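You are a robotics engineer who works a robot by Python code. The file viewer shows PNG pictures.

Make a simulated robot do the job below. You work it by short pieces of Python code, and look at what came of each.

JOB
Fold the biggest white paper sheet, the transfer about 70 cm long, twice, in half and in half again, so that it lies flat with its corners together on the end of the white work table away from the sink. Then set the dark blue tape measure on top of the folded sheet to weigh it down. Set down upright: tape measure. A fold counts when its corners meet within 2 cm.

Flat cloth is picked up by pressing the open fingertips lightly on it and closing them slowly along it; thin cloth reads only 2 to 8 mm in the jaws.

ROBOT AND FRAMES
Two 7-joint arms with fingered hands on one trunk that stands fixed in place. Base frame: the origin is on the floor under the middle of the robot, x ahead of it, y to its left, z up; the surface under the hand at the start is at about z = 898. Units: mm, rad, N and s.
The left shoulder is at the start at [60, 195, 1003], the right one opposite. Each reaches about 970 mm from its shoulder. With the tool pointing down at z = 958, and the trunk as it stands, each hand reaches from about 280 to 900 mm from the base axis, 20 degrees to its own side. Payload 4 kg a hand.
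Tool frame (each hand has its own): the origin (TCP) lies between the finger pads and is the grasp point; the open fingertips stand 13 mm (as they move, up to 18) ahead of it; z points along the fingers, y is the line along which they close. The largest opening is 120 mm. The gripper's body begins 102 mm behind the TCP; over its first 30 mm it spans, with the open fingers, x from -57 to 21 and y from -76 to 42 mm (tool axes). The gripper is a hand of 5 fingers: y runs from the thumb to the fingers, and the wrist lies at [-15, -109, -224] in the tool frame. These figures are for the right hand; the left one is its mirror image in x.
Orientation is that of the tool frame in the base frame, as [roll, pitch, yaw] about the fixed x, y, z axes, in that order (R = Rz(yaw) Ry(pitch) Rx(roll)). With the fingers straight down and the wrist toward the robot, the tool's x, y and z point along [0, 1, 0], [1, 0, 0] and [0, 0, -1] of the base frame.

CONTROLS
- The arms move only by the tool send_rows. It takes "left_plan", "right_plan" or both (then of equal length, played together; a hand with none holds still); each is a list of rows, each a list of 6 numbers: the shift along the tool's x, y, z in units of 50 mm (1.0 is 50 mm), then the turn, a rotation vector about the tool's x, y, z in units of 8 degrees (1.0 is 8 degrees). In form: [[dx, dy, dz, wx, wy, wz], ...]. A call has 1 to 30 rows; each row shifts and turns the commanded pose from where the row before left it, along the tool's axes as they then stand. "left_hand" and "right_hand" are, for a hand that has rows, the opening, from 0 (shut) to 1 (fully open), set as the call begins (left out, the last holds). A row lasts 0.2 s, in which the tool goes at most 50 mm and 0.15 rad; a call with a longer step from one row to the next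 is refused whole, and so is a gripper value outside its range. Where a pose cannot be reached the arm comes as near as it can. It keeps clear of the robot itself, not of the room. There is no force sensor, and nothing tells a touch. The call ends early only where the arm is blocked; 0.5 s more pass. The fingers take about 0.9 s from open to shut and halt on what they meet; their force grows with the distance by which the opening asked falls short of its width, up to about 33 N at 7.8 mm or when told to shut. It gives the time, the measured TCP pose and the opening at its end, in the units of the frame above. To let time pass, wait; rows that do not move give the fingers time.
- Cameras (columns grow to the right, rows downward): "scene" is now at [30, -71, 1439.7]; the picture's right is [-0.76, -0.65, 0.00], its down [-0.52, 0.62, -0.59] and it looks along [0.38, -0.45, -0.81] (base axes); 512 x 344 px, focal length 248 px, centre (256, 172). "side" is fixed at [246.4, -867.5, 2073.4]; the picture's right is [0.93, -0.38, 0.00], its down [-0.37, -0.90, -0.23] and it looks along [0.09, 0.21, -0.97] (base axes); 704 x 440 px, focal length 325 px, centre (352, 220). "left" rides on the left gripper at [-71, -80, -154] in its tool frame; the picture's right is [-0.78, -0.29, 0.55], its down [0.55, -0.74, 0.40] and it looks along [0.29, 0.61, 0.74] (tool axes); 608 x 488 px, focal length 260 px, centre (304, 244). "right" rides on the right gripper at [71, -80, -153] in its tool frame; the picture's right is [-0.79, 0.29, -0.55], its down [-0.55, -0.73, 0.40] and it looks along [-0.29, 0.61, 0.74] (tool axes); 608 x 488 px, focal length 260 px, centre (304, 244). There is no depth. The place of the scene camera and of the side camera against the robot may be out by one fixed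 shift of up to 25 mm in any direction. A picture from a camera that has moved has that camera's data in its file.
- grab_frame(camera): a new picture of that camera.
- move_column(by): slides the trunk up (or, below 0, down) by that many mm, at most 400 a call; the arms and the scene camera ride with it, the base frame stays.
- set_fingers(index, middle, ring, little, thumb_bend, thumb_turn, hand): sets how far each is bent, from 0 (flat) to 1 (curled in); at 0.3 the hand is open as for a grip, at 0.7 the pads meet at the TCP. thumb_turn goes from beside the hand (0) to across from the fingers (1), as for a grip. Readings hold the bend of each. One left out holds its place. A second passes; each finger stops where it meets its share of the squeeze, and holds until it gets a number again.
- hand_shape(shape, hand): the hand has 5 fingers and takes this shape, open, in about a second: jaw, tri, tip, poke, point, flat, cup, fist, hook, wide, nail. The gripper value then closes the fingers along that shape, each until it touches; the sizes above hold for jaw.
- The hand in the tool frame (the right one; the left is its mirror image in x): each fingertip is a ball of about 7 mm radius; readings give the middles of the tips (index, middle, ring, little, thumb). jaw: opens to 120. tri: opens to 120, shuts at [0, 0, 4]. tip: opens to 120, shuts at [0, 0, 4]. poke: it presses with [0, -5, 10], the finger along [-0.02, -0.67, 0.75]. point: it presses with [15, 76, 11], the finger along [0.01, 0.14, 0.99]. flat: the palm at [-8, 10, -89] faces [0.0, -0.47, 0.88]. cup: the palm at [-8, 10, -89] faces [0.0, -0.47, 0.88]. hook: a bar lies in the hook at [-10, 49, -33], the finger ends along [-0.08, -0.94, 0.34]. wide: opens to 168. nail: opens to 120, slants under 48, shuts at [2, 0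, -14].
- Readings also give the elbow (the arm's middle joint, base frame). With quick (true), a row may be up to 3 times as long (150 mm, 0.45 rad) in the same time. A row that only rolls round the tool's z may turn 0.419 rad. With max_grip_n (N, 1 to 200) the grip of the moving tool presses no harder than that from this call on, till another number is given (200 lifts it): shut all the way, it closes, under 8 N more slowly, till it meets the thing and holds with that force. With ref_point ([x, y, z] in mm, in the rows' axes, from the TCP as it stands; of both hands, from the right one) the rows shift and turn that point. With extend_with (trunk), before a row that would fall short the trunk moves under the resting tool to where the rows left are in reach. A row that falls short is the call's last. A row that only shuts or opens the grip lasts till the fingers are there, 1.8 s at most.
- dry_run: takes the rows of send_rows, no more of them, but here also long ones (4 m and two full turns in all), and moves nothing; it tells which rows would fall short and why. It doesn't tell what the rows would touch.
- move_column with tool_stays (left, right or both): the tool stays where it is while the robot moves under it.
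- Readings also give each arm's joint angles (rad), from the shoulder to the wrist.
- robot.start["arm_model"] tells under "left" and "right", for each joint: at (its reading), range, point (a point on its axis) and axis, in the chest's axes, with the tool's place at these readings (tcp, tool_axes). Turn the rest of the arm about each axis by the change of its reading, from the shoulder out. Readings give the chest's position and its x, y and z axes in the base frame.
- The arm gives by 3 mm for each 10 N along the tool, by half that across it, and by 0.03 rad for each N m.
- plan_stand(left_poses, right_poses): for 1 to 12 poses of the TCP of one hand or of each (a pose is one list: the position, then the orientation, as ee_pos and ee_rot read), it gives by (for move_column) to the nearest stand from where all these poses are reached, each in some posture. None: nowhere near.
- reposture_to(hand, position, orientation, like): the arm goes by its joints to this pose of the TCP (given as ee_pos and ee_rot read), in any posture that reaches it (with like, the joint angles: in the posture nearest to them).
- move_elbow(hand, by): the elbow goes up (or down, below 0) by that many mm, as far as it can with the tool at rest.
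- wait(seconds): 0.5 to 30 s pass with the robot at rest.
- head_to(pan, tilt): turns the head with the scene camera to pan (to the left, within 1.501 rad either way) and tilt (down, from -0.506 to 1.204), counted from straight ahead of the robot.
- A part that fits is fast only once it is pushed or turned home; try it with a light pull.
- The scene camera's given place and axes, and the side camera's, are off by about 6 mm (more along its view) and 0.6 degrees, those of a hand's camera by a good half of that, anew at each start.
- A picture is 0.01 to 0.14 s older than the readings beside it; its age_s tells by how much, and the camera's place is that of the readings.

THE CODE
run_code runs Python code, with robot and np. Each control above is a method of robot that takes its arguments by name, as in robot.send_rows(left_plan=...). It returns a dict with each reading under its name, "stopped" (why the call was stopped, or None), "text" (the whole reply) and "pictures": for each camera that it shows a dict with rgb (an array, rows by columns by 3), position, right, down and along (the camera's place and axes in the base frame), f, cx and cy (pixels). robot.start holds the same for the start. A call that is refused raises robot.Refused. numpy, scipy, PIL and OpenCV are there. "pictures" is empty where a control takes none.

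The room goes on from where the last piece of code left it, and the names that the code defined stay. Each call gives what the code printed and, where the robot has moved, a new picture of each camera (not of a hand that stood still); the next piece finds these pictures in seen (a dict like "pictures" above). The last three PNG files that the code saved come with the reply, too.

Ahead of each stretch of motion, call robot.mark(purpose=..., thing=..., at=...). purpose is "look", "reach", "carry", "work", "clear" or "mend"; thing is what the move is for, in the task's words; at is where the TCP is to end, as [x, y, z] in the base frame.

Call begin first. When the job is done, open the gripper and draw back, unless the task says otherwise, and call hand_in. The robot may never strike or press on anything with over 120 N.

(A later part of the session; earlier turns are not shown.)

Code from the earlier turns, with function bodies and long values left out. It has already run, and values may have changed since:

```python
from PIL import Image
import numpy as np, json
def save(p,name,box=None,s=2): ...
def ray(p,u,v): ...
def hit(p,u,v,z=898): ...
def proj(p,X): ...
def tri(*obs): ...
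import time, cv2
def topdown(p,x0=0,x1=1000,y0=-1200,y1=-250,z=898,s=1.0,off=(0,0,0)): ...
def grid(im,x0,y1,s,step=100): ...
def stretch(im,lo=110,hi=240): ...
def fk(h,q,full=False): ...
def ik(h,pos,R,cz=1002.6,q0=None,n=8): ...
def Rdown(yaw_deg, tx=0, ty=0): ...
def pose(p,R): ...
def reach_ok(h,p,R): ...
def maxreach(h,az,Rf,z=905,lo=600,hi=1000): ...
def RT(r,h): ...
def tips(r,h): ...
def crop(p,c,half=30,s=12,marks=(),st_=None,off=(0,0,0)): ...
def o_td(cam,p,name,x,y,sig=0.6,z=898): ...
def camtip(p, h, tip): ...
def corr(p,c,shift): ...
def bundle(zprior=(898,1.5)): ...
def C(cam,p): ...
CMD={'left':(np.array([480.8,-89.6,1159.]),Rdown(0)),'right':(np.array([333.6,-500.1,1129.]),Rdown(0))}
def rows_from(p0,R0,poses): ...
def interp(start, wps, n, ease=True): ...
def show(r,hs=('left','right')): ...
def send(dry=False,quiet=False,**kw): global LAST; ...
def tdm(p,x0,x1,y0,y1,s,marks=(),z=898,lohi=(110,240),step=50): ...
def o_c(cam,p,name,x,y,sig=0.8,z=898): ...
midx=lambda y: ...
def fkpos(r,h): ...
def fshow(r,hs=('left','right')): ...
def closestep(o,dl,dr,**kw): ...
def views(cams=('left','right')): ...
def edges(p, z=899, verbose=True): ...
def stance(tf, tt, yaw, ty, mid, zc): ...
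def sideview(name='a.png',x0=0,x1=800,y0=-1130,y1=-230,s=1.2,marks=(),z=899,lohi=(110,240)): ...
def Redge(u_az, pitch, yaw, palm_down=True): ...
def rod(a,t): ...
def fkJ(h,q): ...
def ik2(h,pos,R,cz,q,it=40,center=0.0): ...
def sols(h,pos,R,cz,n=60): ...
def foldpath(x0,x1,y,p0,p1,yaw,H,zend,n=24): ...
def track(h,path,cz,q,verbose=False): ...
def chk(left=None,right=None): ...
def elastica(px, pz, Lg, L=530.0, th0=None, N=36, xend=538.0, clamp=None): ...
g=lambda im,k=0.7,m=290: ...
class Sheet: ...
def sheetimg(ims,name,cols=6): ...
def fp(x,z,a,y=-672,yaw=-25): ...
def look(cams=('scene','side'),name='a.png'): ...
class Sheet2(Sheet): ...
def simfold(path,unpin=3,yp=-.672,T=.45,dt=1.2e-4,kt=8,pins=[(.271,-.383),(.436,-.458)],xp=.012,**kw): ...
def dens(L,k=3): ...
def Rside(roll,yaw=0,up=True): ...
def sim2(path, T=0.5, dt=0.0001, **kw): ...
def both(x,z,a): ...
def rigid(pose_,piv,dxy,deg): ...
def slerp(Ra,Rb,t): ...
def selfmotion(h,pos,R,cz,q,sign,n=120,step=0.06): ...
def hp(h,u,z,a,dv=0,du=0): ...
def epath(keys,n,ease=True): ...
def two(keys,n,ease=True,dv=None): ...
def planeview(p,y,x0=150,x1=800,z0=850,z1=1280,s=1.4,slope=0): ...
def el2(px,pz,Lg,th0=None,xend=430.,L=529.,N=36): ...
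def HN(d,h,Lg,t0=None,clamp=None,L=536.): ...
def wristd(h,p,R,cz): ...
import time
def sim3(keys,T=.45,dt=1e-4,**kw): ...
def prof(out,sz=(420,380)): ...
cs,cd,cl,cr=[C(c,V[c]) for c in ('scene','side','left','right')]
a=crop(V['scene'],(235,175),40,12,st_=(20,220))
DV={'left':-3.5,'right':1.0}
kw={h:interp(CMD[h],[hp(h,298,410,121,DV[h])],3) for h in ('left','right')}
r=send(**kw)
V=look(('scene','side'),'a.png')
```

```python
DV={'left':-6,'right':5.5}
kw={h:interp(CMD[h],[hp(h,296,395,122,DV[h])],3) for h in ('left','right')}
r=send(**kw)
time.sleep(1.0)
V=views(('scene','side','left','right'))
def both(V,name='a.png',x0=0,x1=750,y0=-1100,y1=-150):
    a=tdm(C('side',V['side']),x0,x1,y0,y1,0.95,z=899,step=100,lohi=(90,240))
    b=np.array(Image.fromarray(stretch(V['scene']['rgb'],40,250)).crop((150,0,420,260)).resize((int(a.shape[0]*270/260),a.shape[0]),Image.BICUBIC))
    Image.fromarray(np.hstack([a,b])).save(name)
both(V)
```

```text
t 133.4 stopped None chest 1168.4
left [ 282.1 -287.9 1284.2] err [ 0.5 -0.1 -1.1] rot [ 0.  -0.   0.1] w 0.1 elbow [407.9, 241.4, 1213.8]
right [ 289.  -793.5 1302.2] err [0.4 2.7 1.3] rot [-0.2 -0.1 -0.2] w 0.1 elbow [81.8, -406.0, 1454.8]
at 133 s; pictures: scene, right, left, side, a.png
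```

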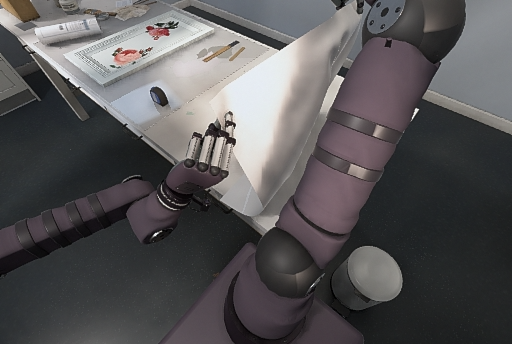

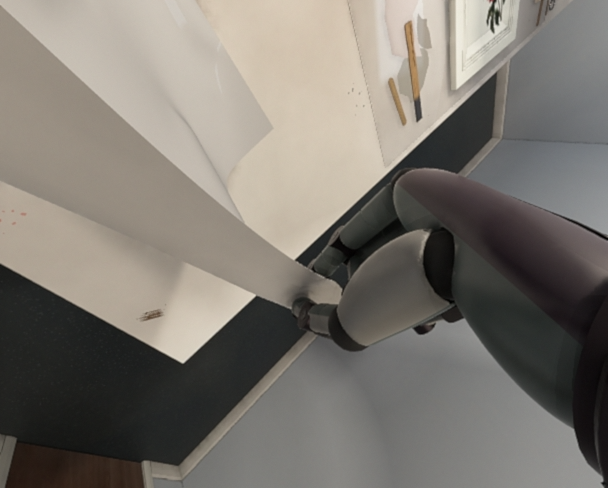

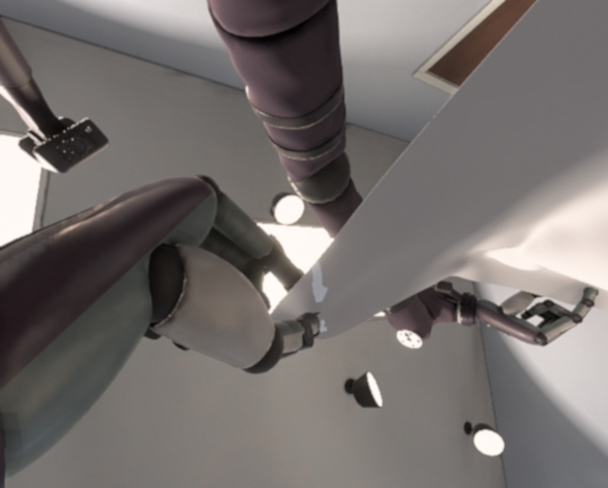

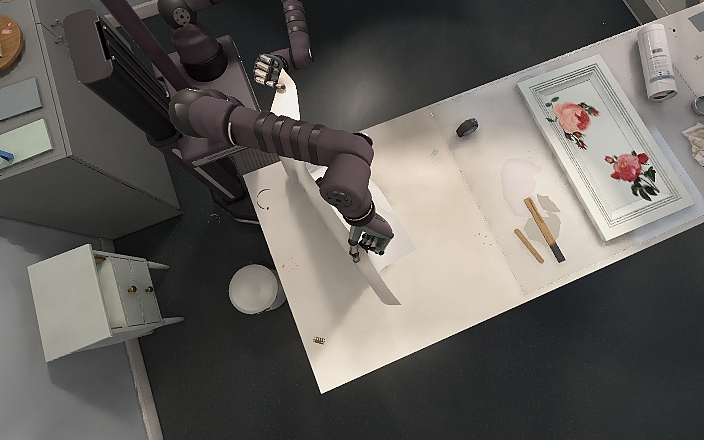

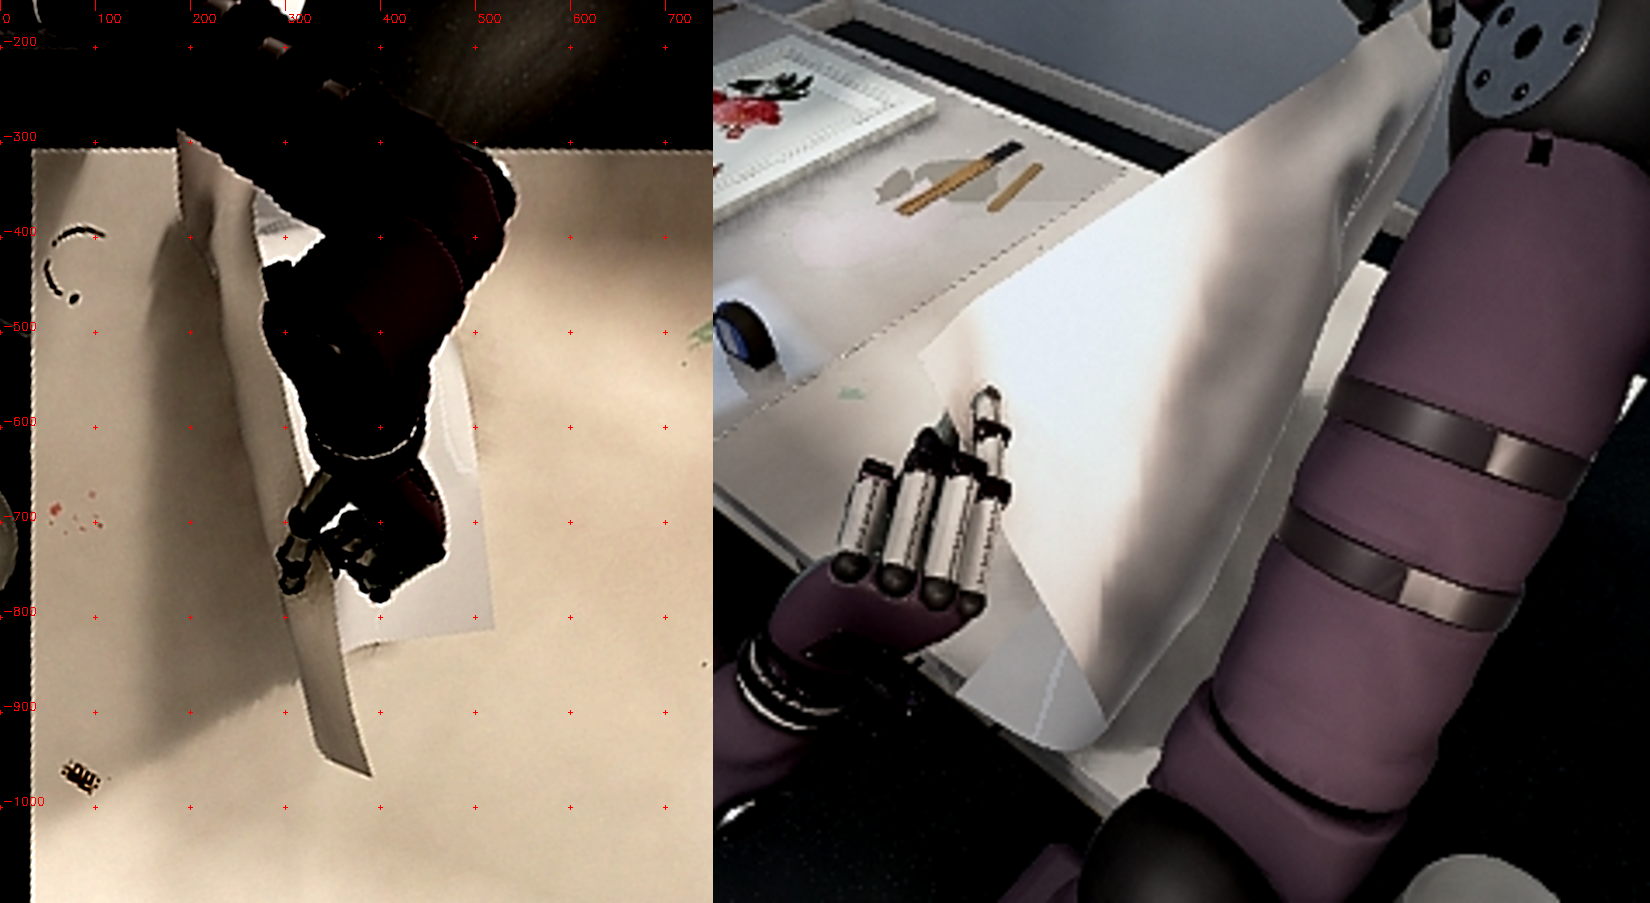

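```python
Image.fromarray(stretch(V['right']['rgb'],70,220)).crop((0,0,400,400)).resize((1200,1200),Image.BICUBIC).save('b.png')
Image.fromarray(stretch(V['left']['rgb'],50,240)).crop((250,0,608,400)).resize((1074,1200),Image.BICUBIC).save('c.png')
Image.fromarray(crop(V['side'],(325,185),50,11,st_=(70,240))).save('a.png')
cs=C('scene',V['scene'])
for u,v in[(957,693),(1035,615),(1060,750)]: print(hit(cs,150+(u-713)*260/903,v*260/903,899))
```

```text
[ 363.1 -288.7  899. ]
[ 366.2 -399.   899. ]
[ 253.4 -306.2  899. ]
at 133 s; pictures: b.png, c.png, a.png
```

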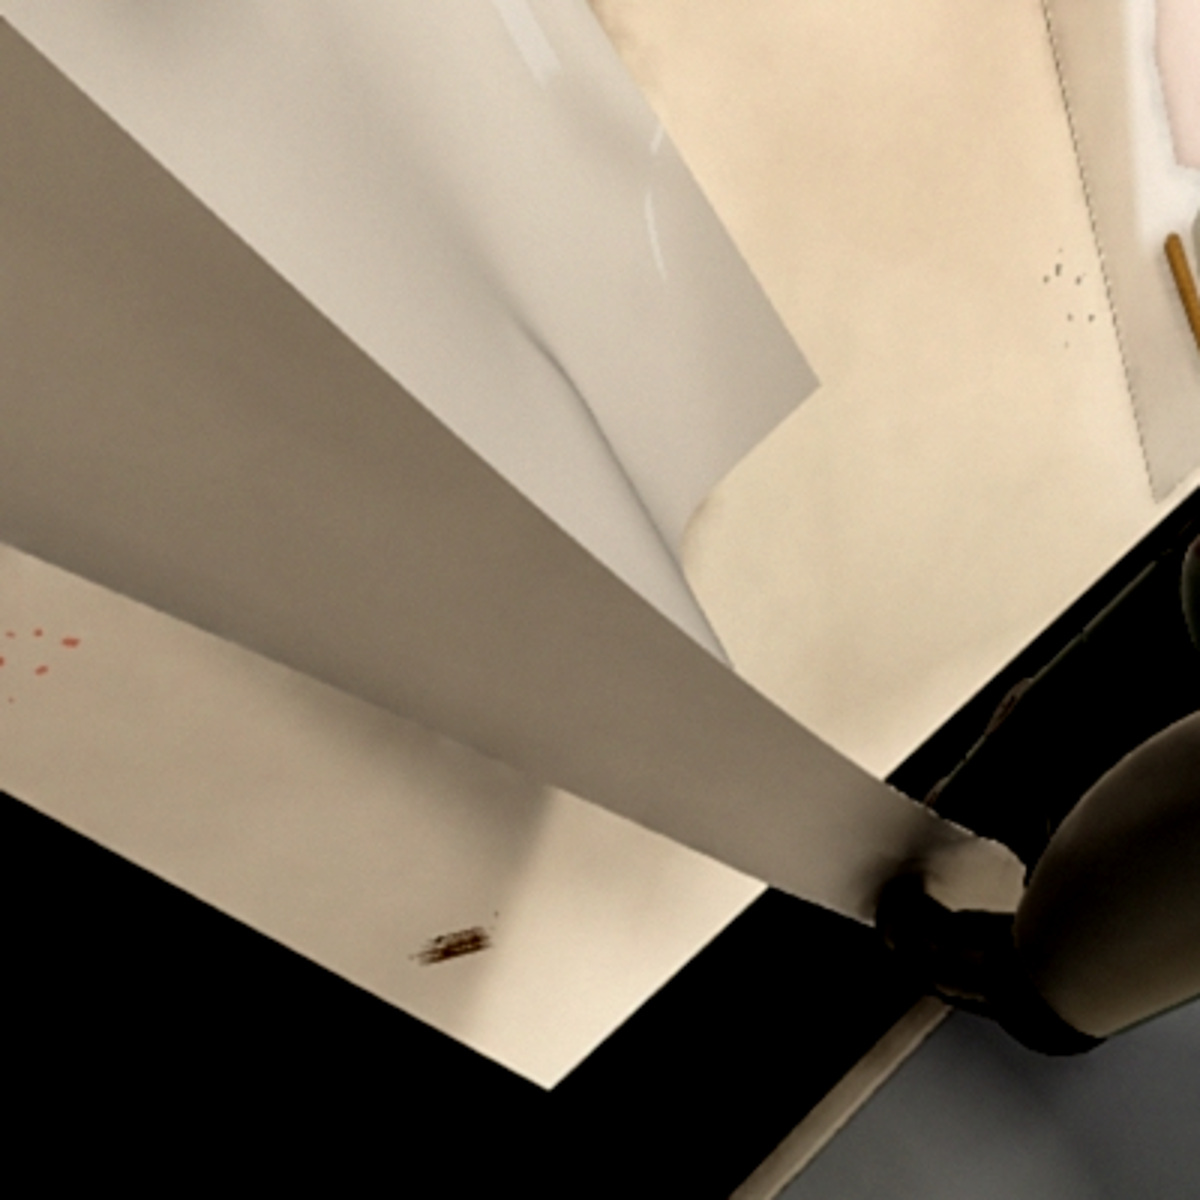

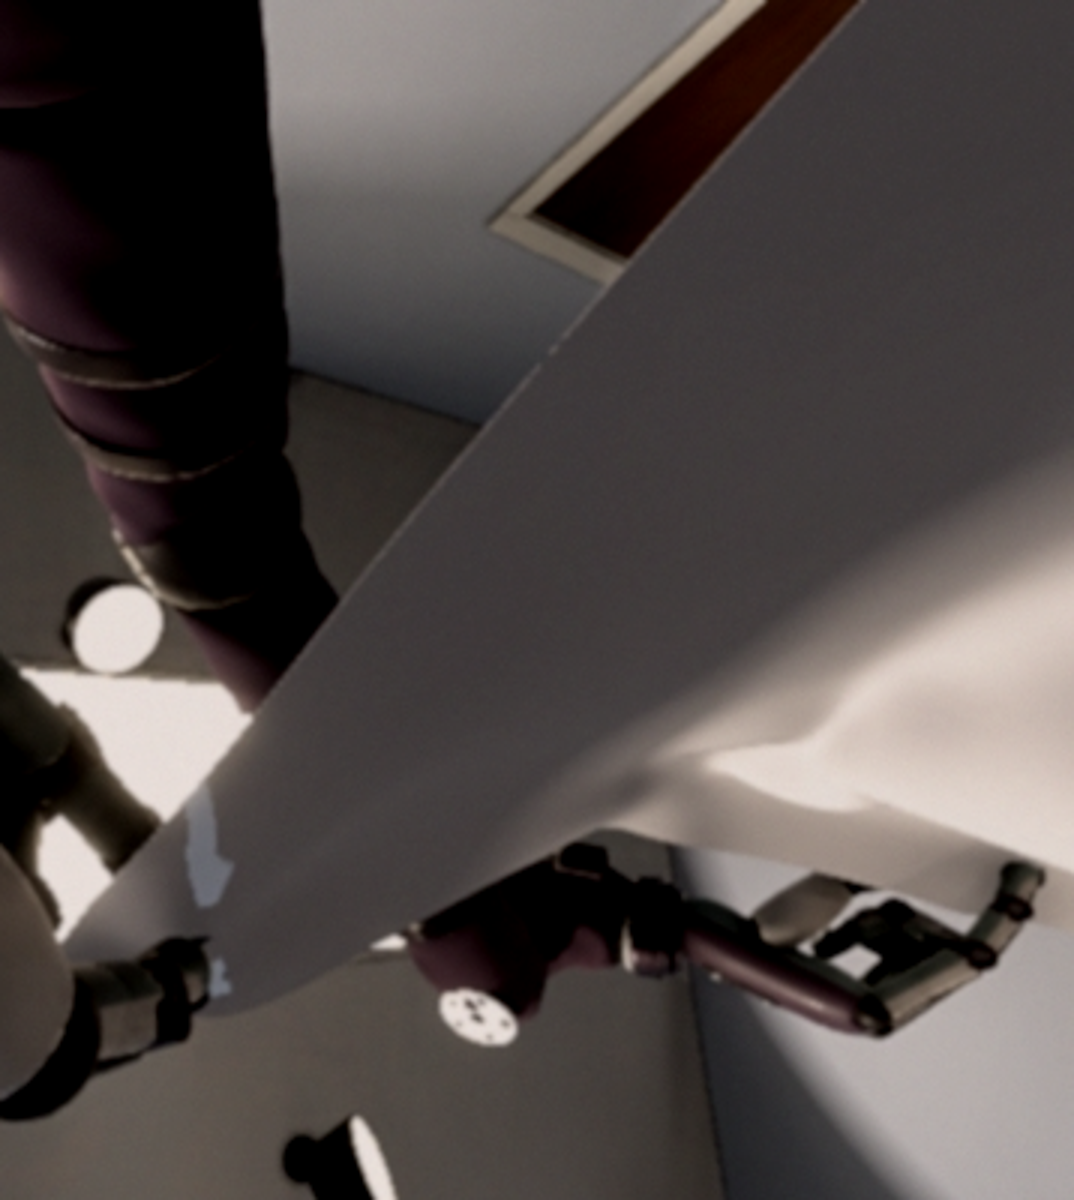

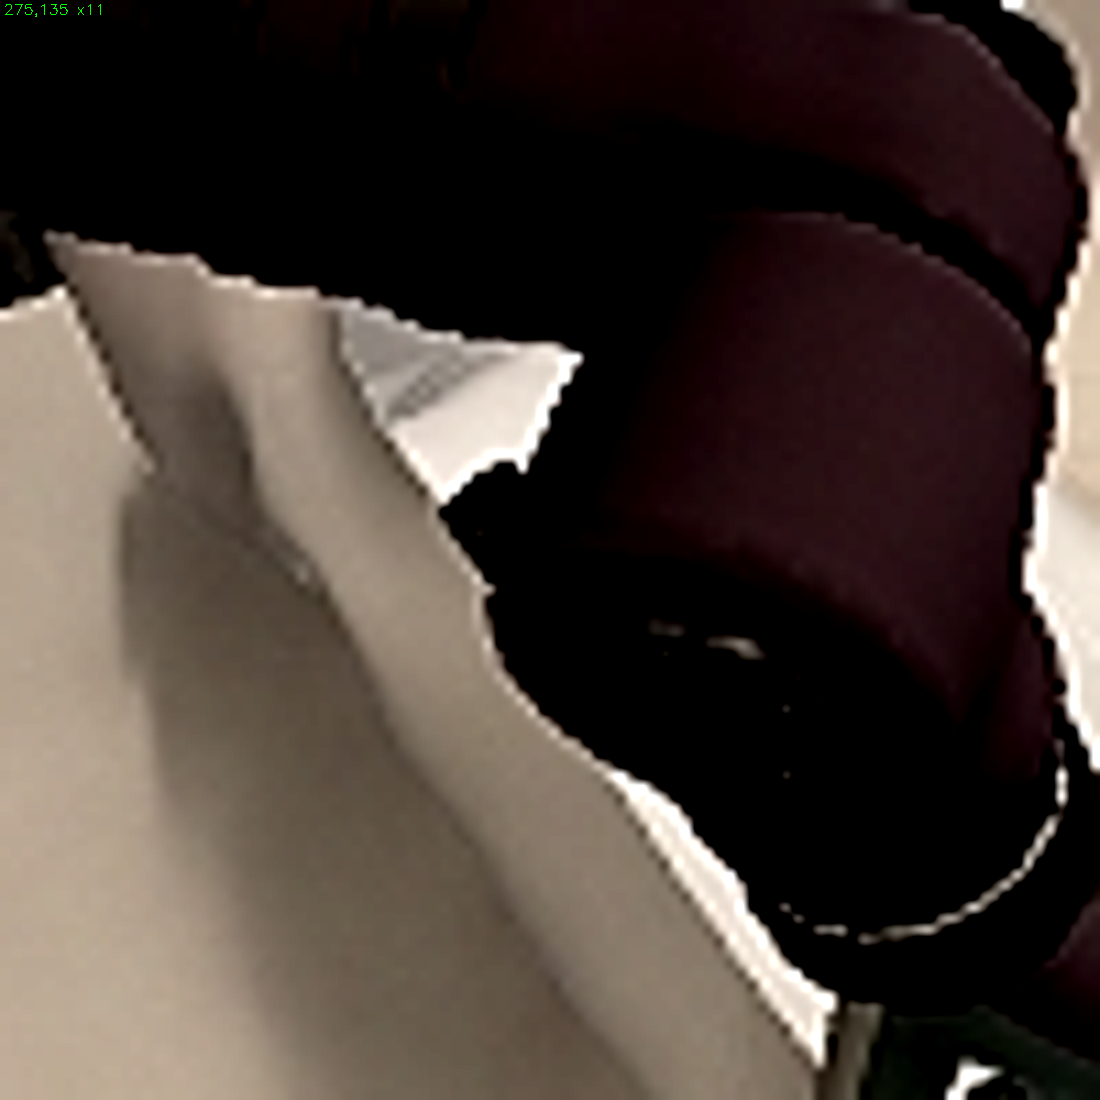

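```python
def two2(keys,n,ease=True):
    # keys: (u,h,a,dv_left,dv_right[,du_right])
    from scipy.interpolate import PchipInterpolator
    K=np.array([list(k)+[0]*(6-len(k)) for k in keys],float);d=np.maximum(np.hypot(*np.diff(K[:,:2],axis=0).T),np.abs(np.diff(K[:,2]))*4)+np.abs(np.diff(K[:,3:],axis=0)).max(1)+1e-6;s=np.r_[0,np.cumsum(d)]/d.sum();t=np.arange(1,n+1)/n
    if ease: t=0.5*t+0.5*(3*t**2-2*t**3)
    Q=PchipInterpolator(s,K)(np.clip(t,0,s[-1]))
    return dict(left=[hp('left',u,z,a,dl) for u,z,a,dl,dr,du in Q],right=[hp('right',u,z,a,dr,du) for u,z,a,dl,dr,du in Q])
robot.mark(purpose='mend',thing='white paper sheet',at=[305,-800,1445])
kw=two2([(296,395,122,-6,5.5),(300,460,104,-4,2),(312,540,85,-2,0)],11)
t=chk(**kw);print(t)
if 'short' not in t: r=send(**kw)
time.sleep(2.5)
V=views(('scene','side','left','right'));both(V)
```

```text
every row is in reach
t 136.1 stopped None chest 1167.0
left [ 305.4 -284.7 1425.9] err [ 0.7 -0.4 -0.8] rot [-0.1 -0.1 -0.1] w 0.1 elbow [344.9, 252.7, 1371.1]
right [ 300.5 -801.  1449.1] err [ 1.7  0.9 -0.1] rot [ 0.   0.1 -0.4] w 0.1 elbow [66.4, -396.4, 1458.1]
at 139 s; pictures: scene, right, left, side, a.png
```

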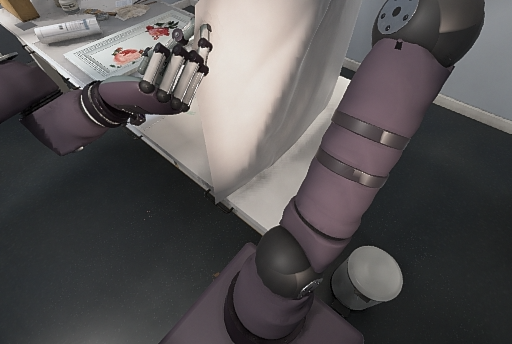

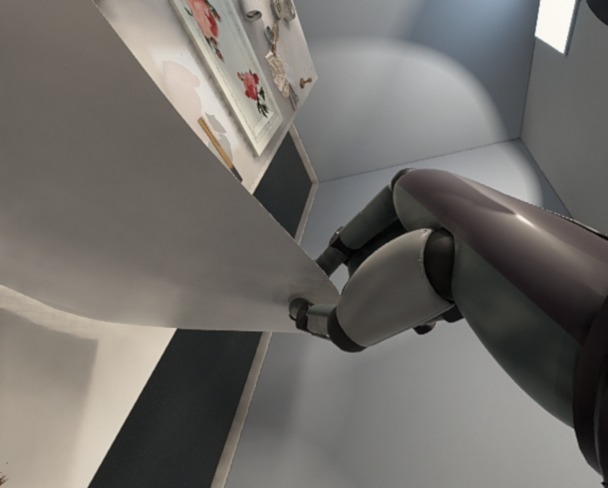

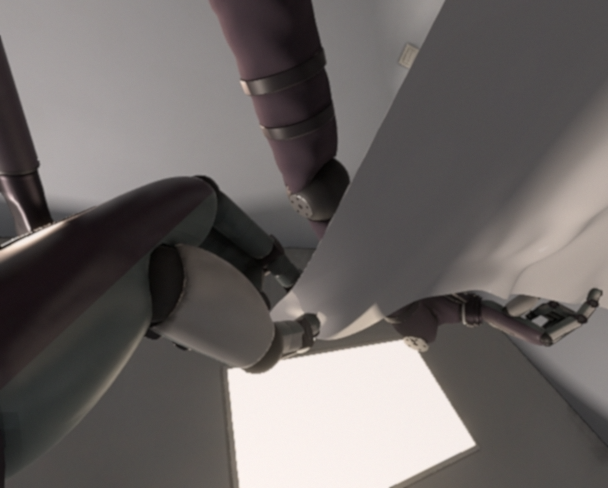

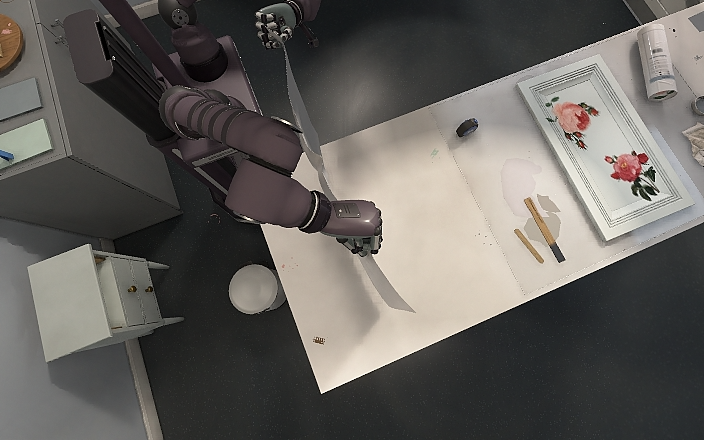

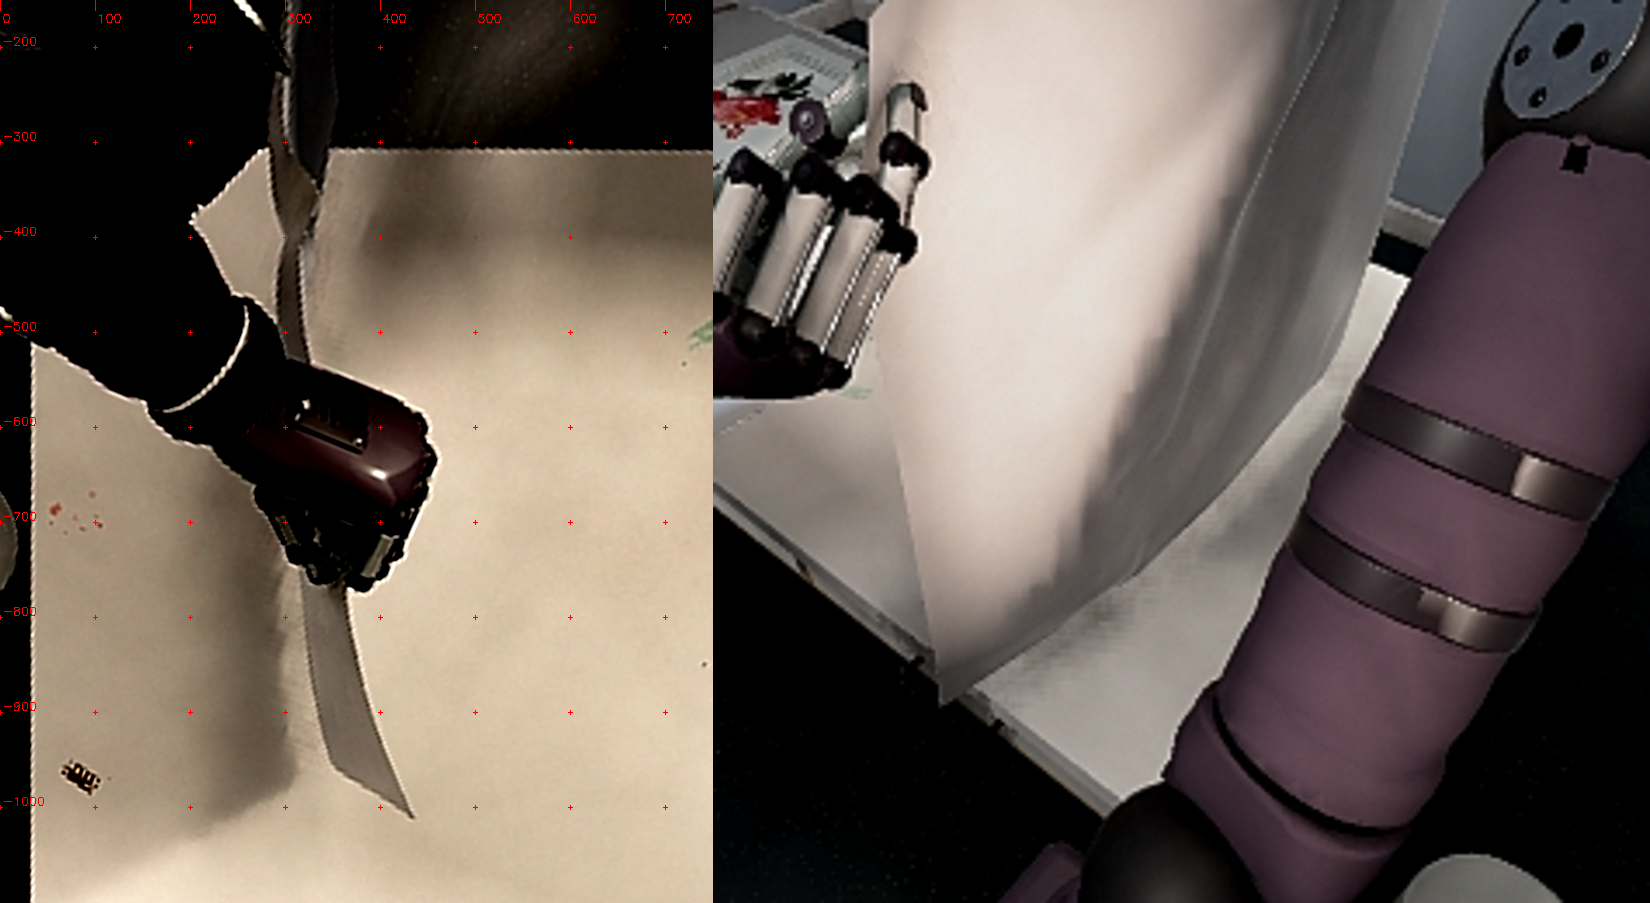

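```python
cs=C('scene',V['scene']);print(hit(cs,216.5,203,905))
for u,a in((360,75),(380,70),(400,68),(420,65)):
    print(u,a,round(wristd('right',*hp('right',u,536,a,0),1167)),chk(**two2([(312,540,85,-2,0),(u,536,a,-2,0),(u-25,490,a+10,-2,0),(300,440,95,-3,1),(272,390,104,-3,1)],22)))
```

```text
[ 359.5 -270.1  905. ]
360 75 678 every row is in reach
380 70 670 every row is in reach
400 68 670 every row is in reach
420 65 667 every row is in reach
at 143 s; pictures: scene, side
```

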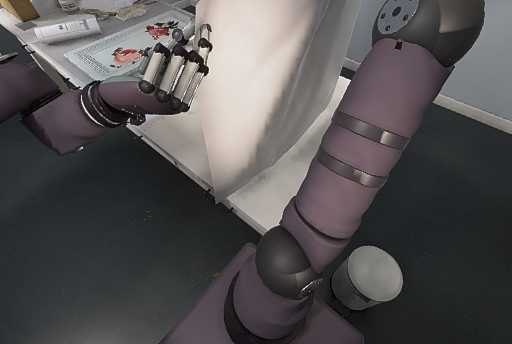

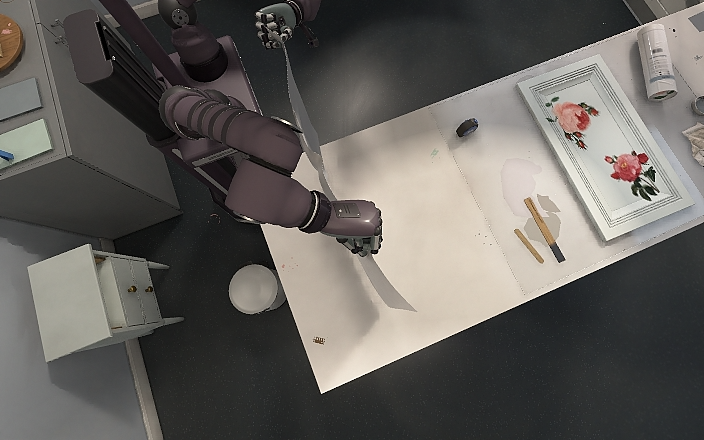

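```python
robot.mark(purpose='work',thing='white paper sheet',at=[262,-800,1300])
A=two2([(312,540,85,-2,0),(388,538,74,-2,0)],7);B=two2([(388,538,74,-2,0),(335,497,83,-2,0),(290,447,95,-2.5,.5),(270,395,104,-3,1)],12)
kw={h:A[h]+B[h] for h in A}
t=chk(**kw);print(t)
if 'short' not in t: r=send(**kw)
time.sleep(1.5)
V=views(('scene','side','left','right'));both(V)
```

```text
every row is in reach
t 147.4 stopped None chest 1165.3
left [ 257.5 -287.1 1282.1] err [-1.2 -2.7 -0.9] rot [ 0.2 -0.2  0.1] w 0.1 elbow [401.1, 240.5, 1254.8]
right [ 262.3 -798.5 1303.6] err [2.3 1.7 0.6] rot [ 0.  -0.1  0. ] w 0.1 elbow [75.0, -350.7, 1482.6]
at 148 s; pictures: scene, right, left, side, a.png
```

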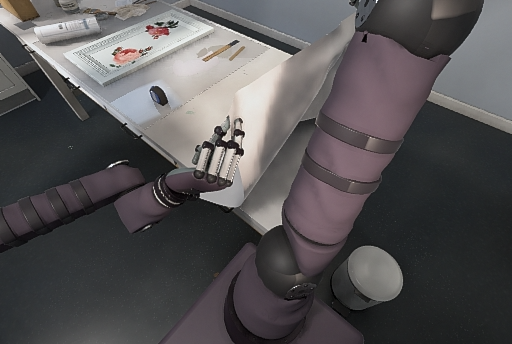

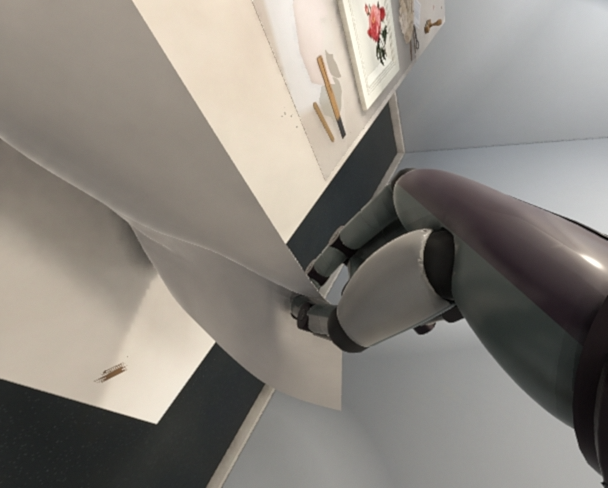

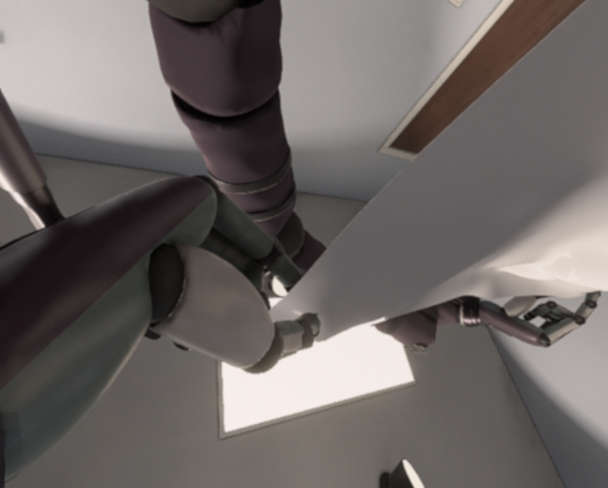

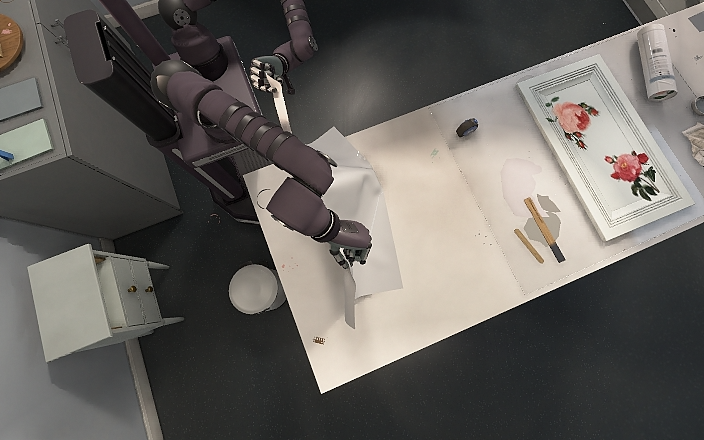

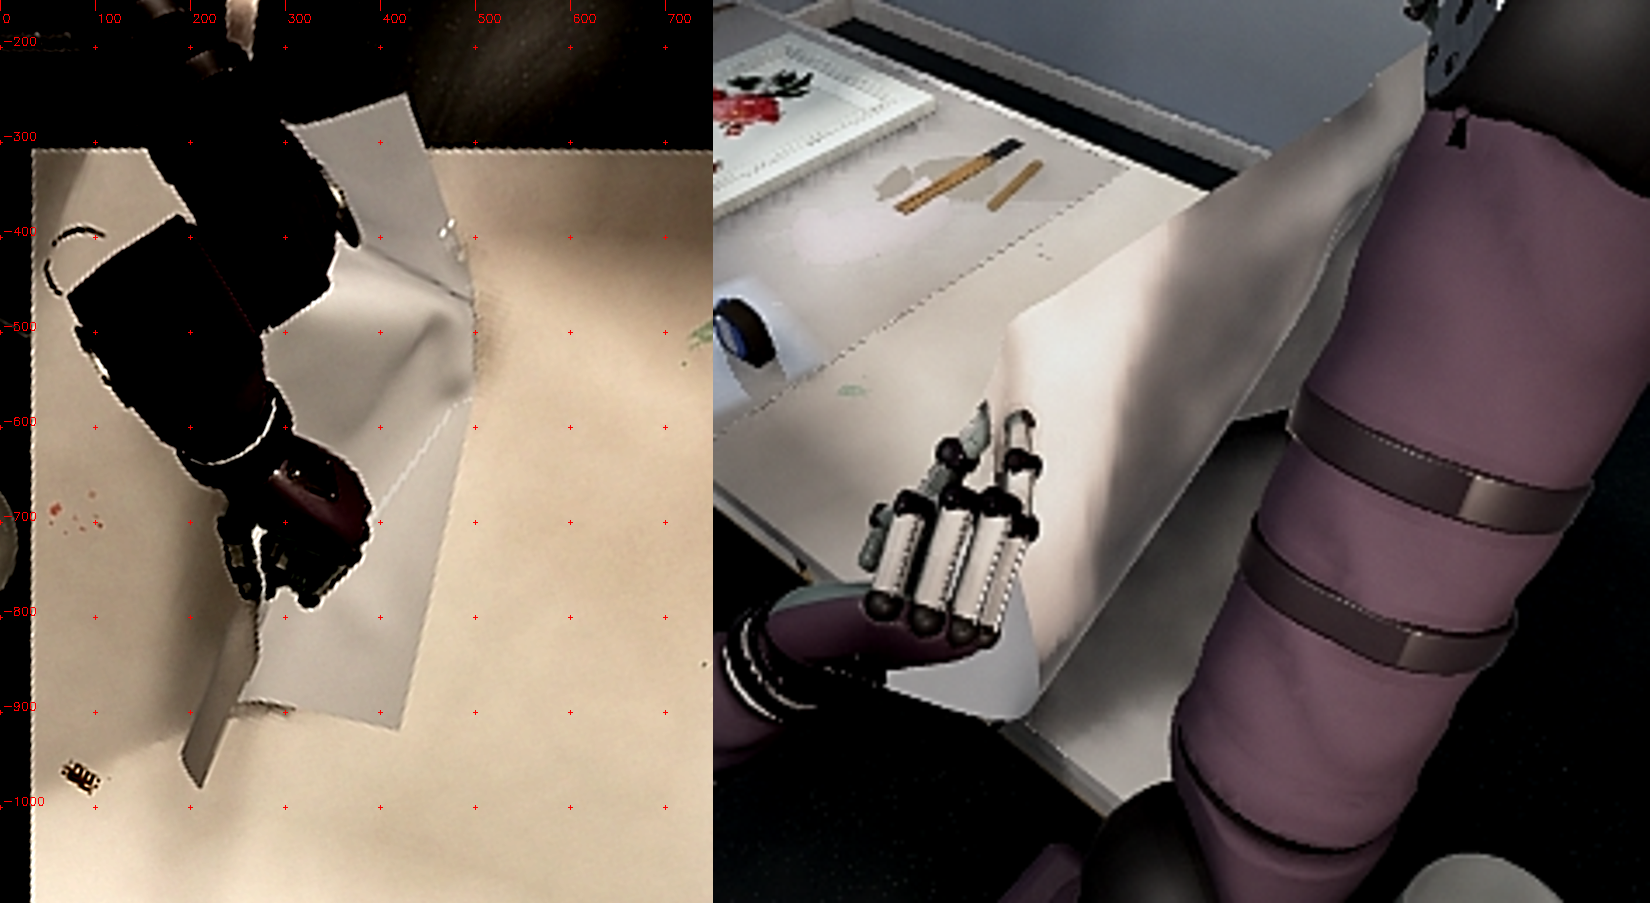

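```python
def sim4(keys,T=.45,dt=1e-4,s=None,pins=None,**kw):
    # keys: u,h,a,slack[,left holds]
    yr,yl=-.815,-.279
    new=s is None
    if new: s=Sheet2(x0=0,y0=-.955,**kw)
    loc=np.array([[.006,.008],[.006,-.008],[-.010,0]])
    Wm=np.array([s.bary(np.array([.024,yr])+l) for l in loc]+[s.bary(np.array([.039,yl])+l) for l in loc])
    def P(k,so,y):
        u,h,a=k[:3];a=np.radians(a);d=so+loc[:,0];return np.stack([u/1e3+d*np.cos(a),y+loc[:,1],h/1e3-d*np.sin(a)],1)
    if new:
        u,h,a=keys[0][:3];a=np.radians(a);d=s.U[:,0]-.03;s.x=np.stack([u/1e3+d*np.cos(a),s.U[:,1],h/1e3-d*np.sin(a)],1)
    prev=np.array(keys[0][:4],float);out=[]
    for kk in keys[1:]:
        k=np.array(kk[:4],float);hold=kk[4] if len(kk)>4 else 'b';pin=kk[5] if len(kk)>5 else None
        W=Wm if hold=='b' else Wm[:3] if hold=='r' else Wm[3:]
        if pin is not None:
            Wp=np.array([s.bary(np.array(p[0])) for p in pin]);p0=Wp@s.x;p1=np.array([p[1] if p[1] is not None else q for p,q in zip(pin,p0)]);W=np.vstack([W,Wp])
        def f(t):
            c=prev+(k-prev)*t;o=[]
            if hold in 'br': o.append(P(c,-.006,yr+c[3]/2e3))
            if hold in 'bl': o.append(P(c,.009,yl-c[3]/2e3))
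            if pin is not None: o.append(p0+(p1-p0)*t)
            return np.vstack(o)
        s.run(W,f,T,kp=600.,dt=dt);prev=k;out.append(s.x.copy())
    return s,out
def drawx(s,x,az=-60,el=25,sz=300,c0=(.3,-.6,.15)):
    im=np.full((sz,sz,3),255,np.uint8);az,el=np.radians(az),np.radians(el)
    r=np.array([-np.sin(az),np.cos(az),0]);u=np.array([-np.cos(az)*np.sin(el),-np.sin(az)*np.sin(el),np.cos(el)]);w=np.cross(r,u)
    c=x-c0;p=np.stack([c@r,-c@u],1)*sz/.9+sz/2
    for t in s.T[np.argsort((c@w)[s.T].sum(1))]:
        n=np.cross(x[t[1]]-x[t[0]],x[t[2]]-x[t[0]]);n/=np.linalg.norm(n);b=int(110+130*abs(n@[.3,-.3,.9]))
        cv2.fillConvexPoly(im,p[t].astype(np.int32),(b,b,b) if n@w>0 else (b,b//2,b//3));cv2.polylines(im,[p[t].astype(np.int32)],True,(90,90,90),1)
    return im
rows=[];t0=time.time()
for Lg,sl in ((.06,0),(.06,20)):
    K=[(388,538,84,0),(388,538,80,sl),(335,497,83,sl),(290,447,92,sl),(270,395,100,sl),(270,330,110,sl),(280,250,125,sl)]
    s,o=sim4(K,Lg=Lg,mu=.35,nx=13,ny=15,k=200.,dt=8e-5,diag=0)
    rows.append(np.hstack([drawx(s,x,az=30) for x in o]));print([np.round(x.reshape(13,15,3)[-1,[0,7,14],0]*1e3).astype(int).tolist() for x in o],round(time.time()-t0))
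Image.fromarray(np.vstack(rows)).save('a.png')
```

```text
[[383, 385, 391], [380, 373, 366], [382, 377, 370], [382, 378, 372], [382, 378, 373], [382, 379, 374]] 12
[[385, 395, 417], [401, 404, 409], [405, 407, 411], [405, 408, 412], [405, 408, 412], [407, 410, 412]] 23
at 148 s; pictures: a.png
```

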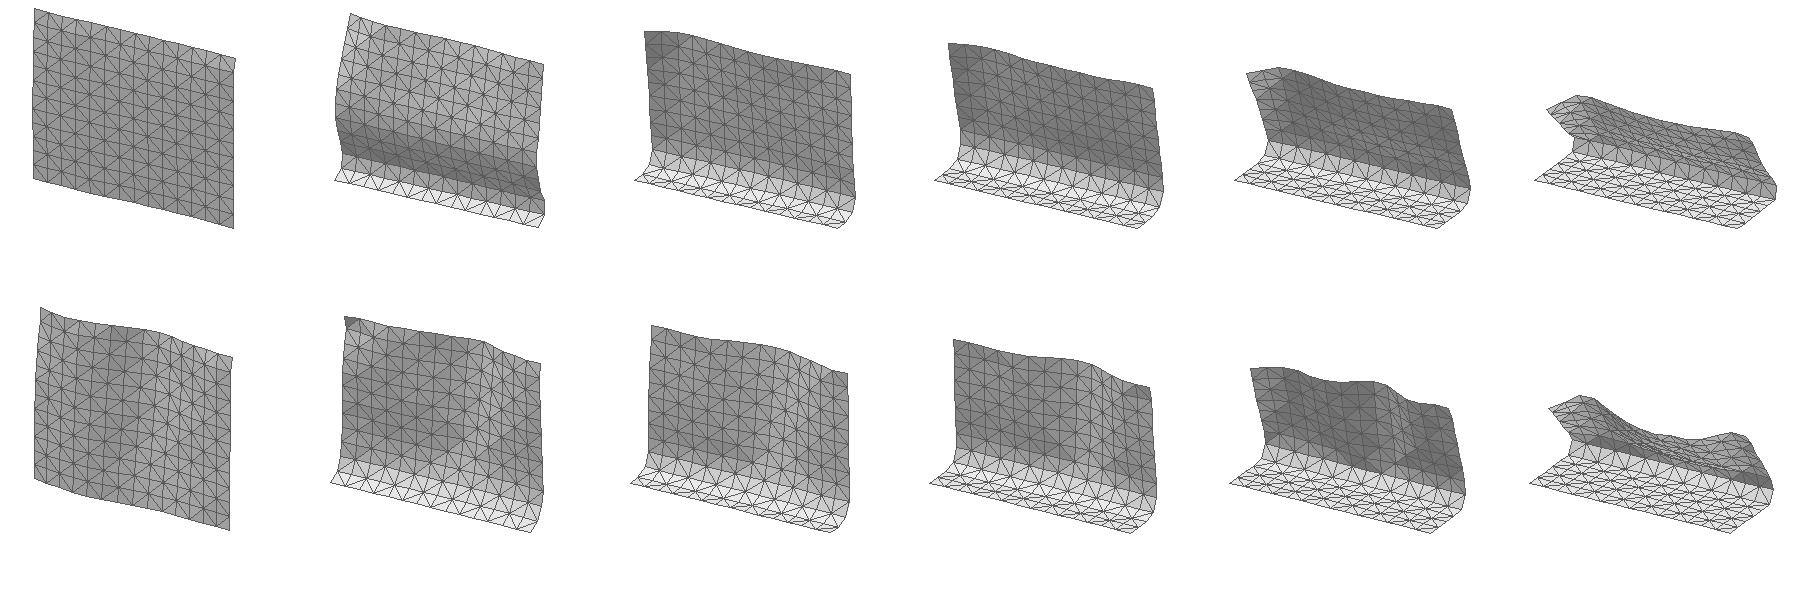

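```python
V=views(('scene','side','left','right'))
Image.fromarray(crop(V['side'],(345,205),75,7,st_=(120,225))).save('a.png')
Image.fromarray(stretch(V['left']['rgb'],60,240)).crop((250,100,608,400)).resize((1432,1200),Image.BICUBIC).save('c.png')
Image.fromarray(stretch(V['scene']['rgb'],60,240)).crop((190,0,380,220)).resize((950,1100),Image.BICUBIC).save('b.png')
```

```text
at 148 s; pictures: a.png, c.png, b.png
```

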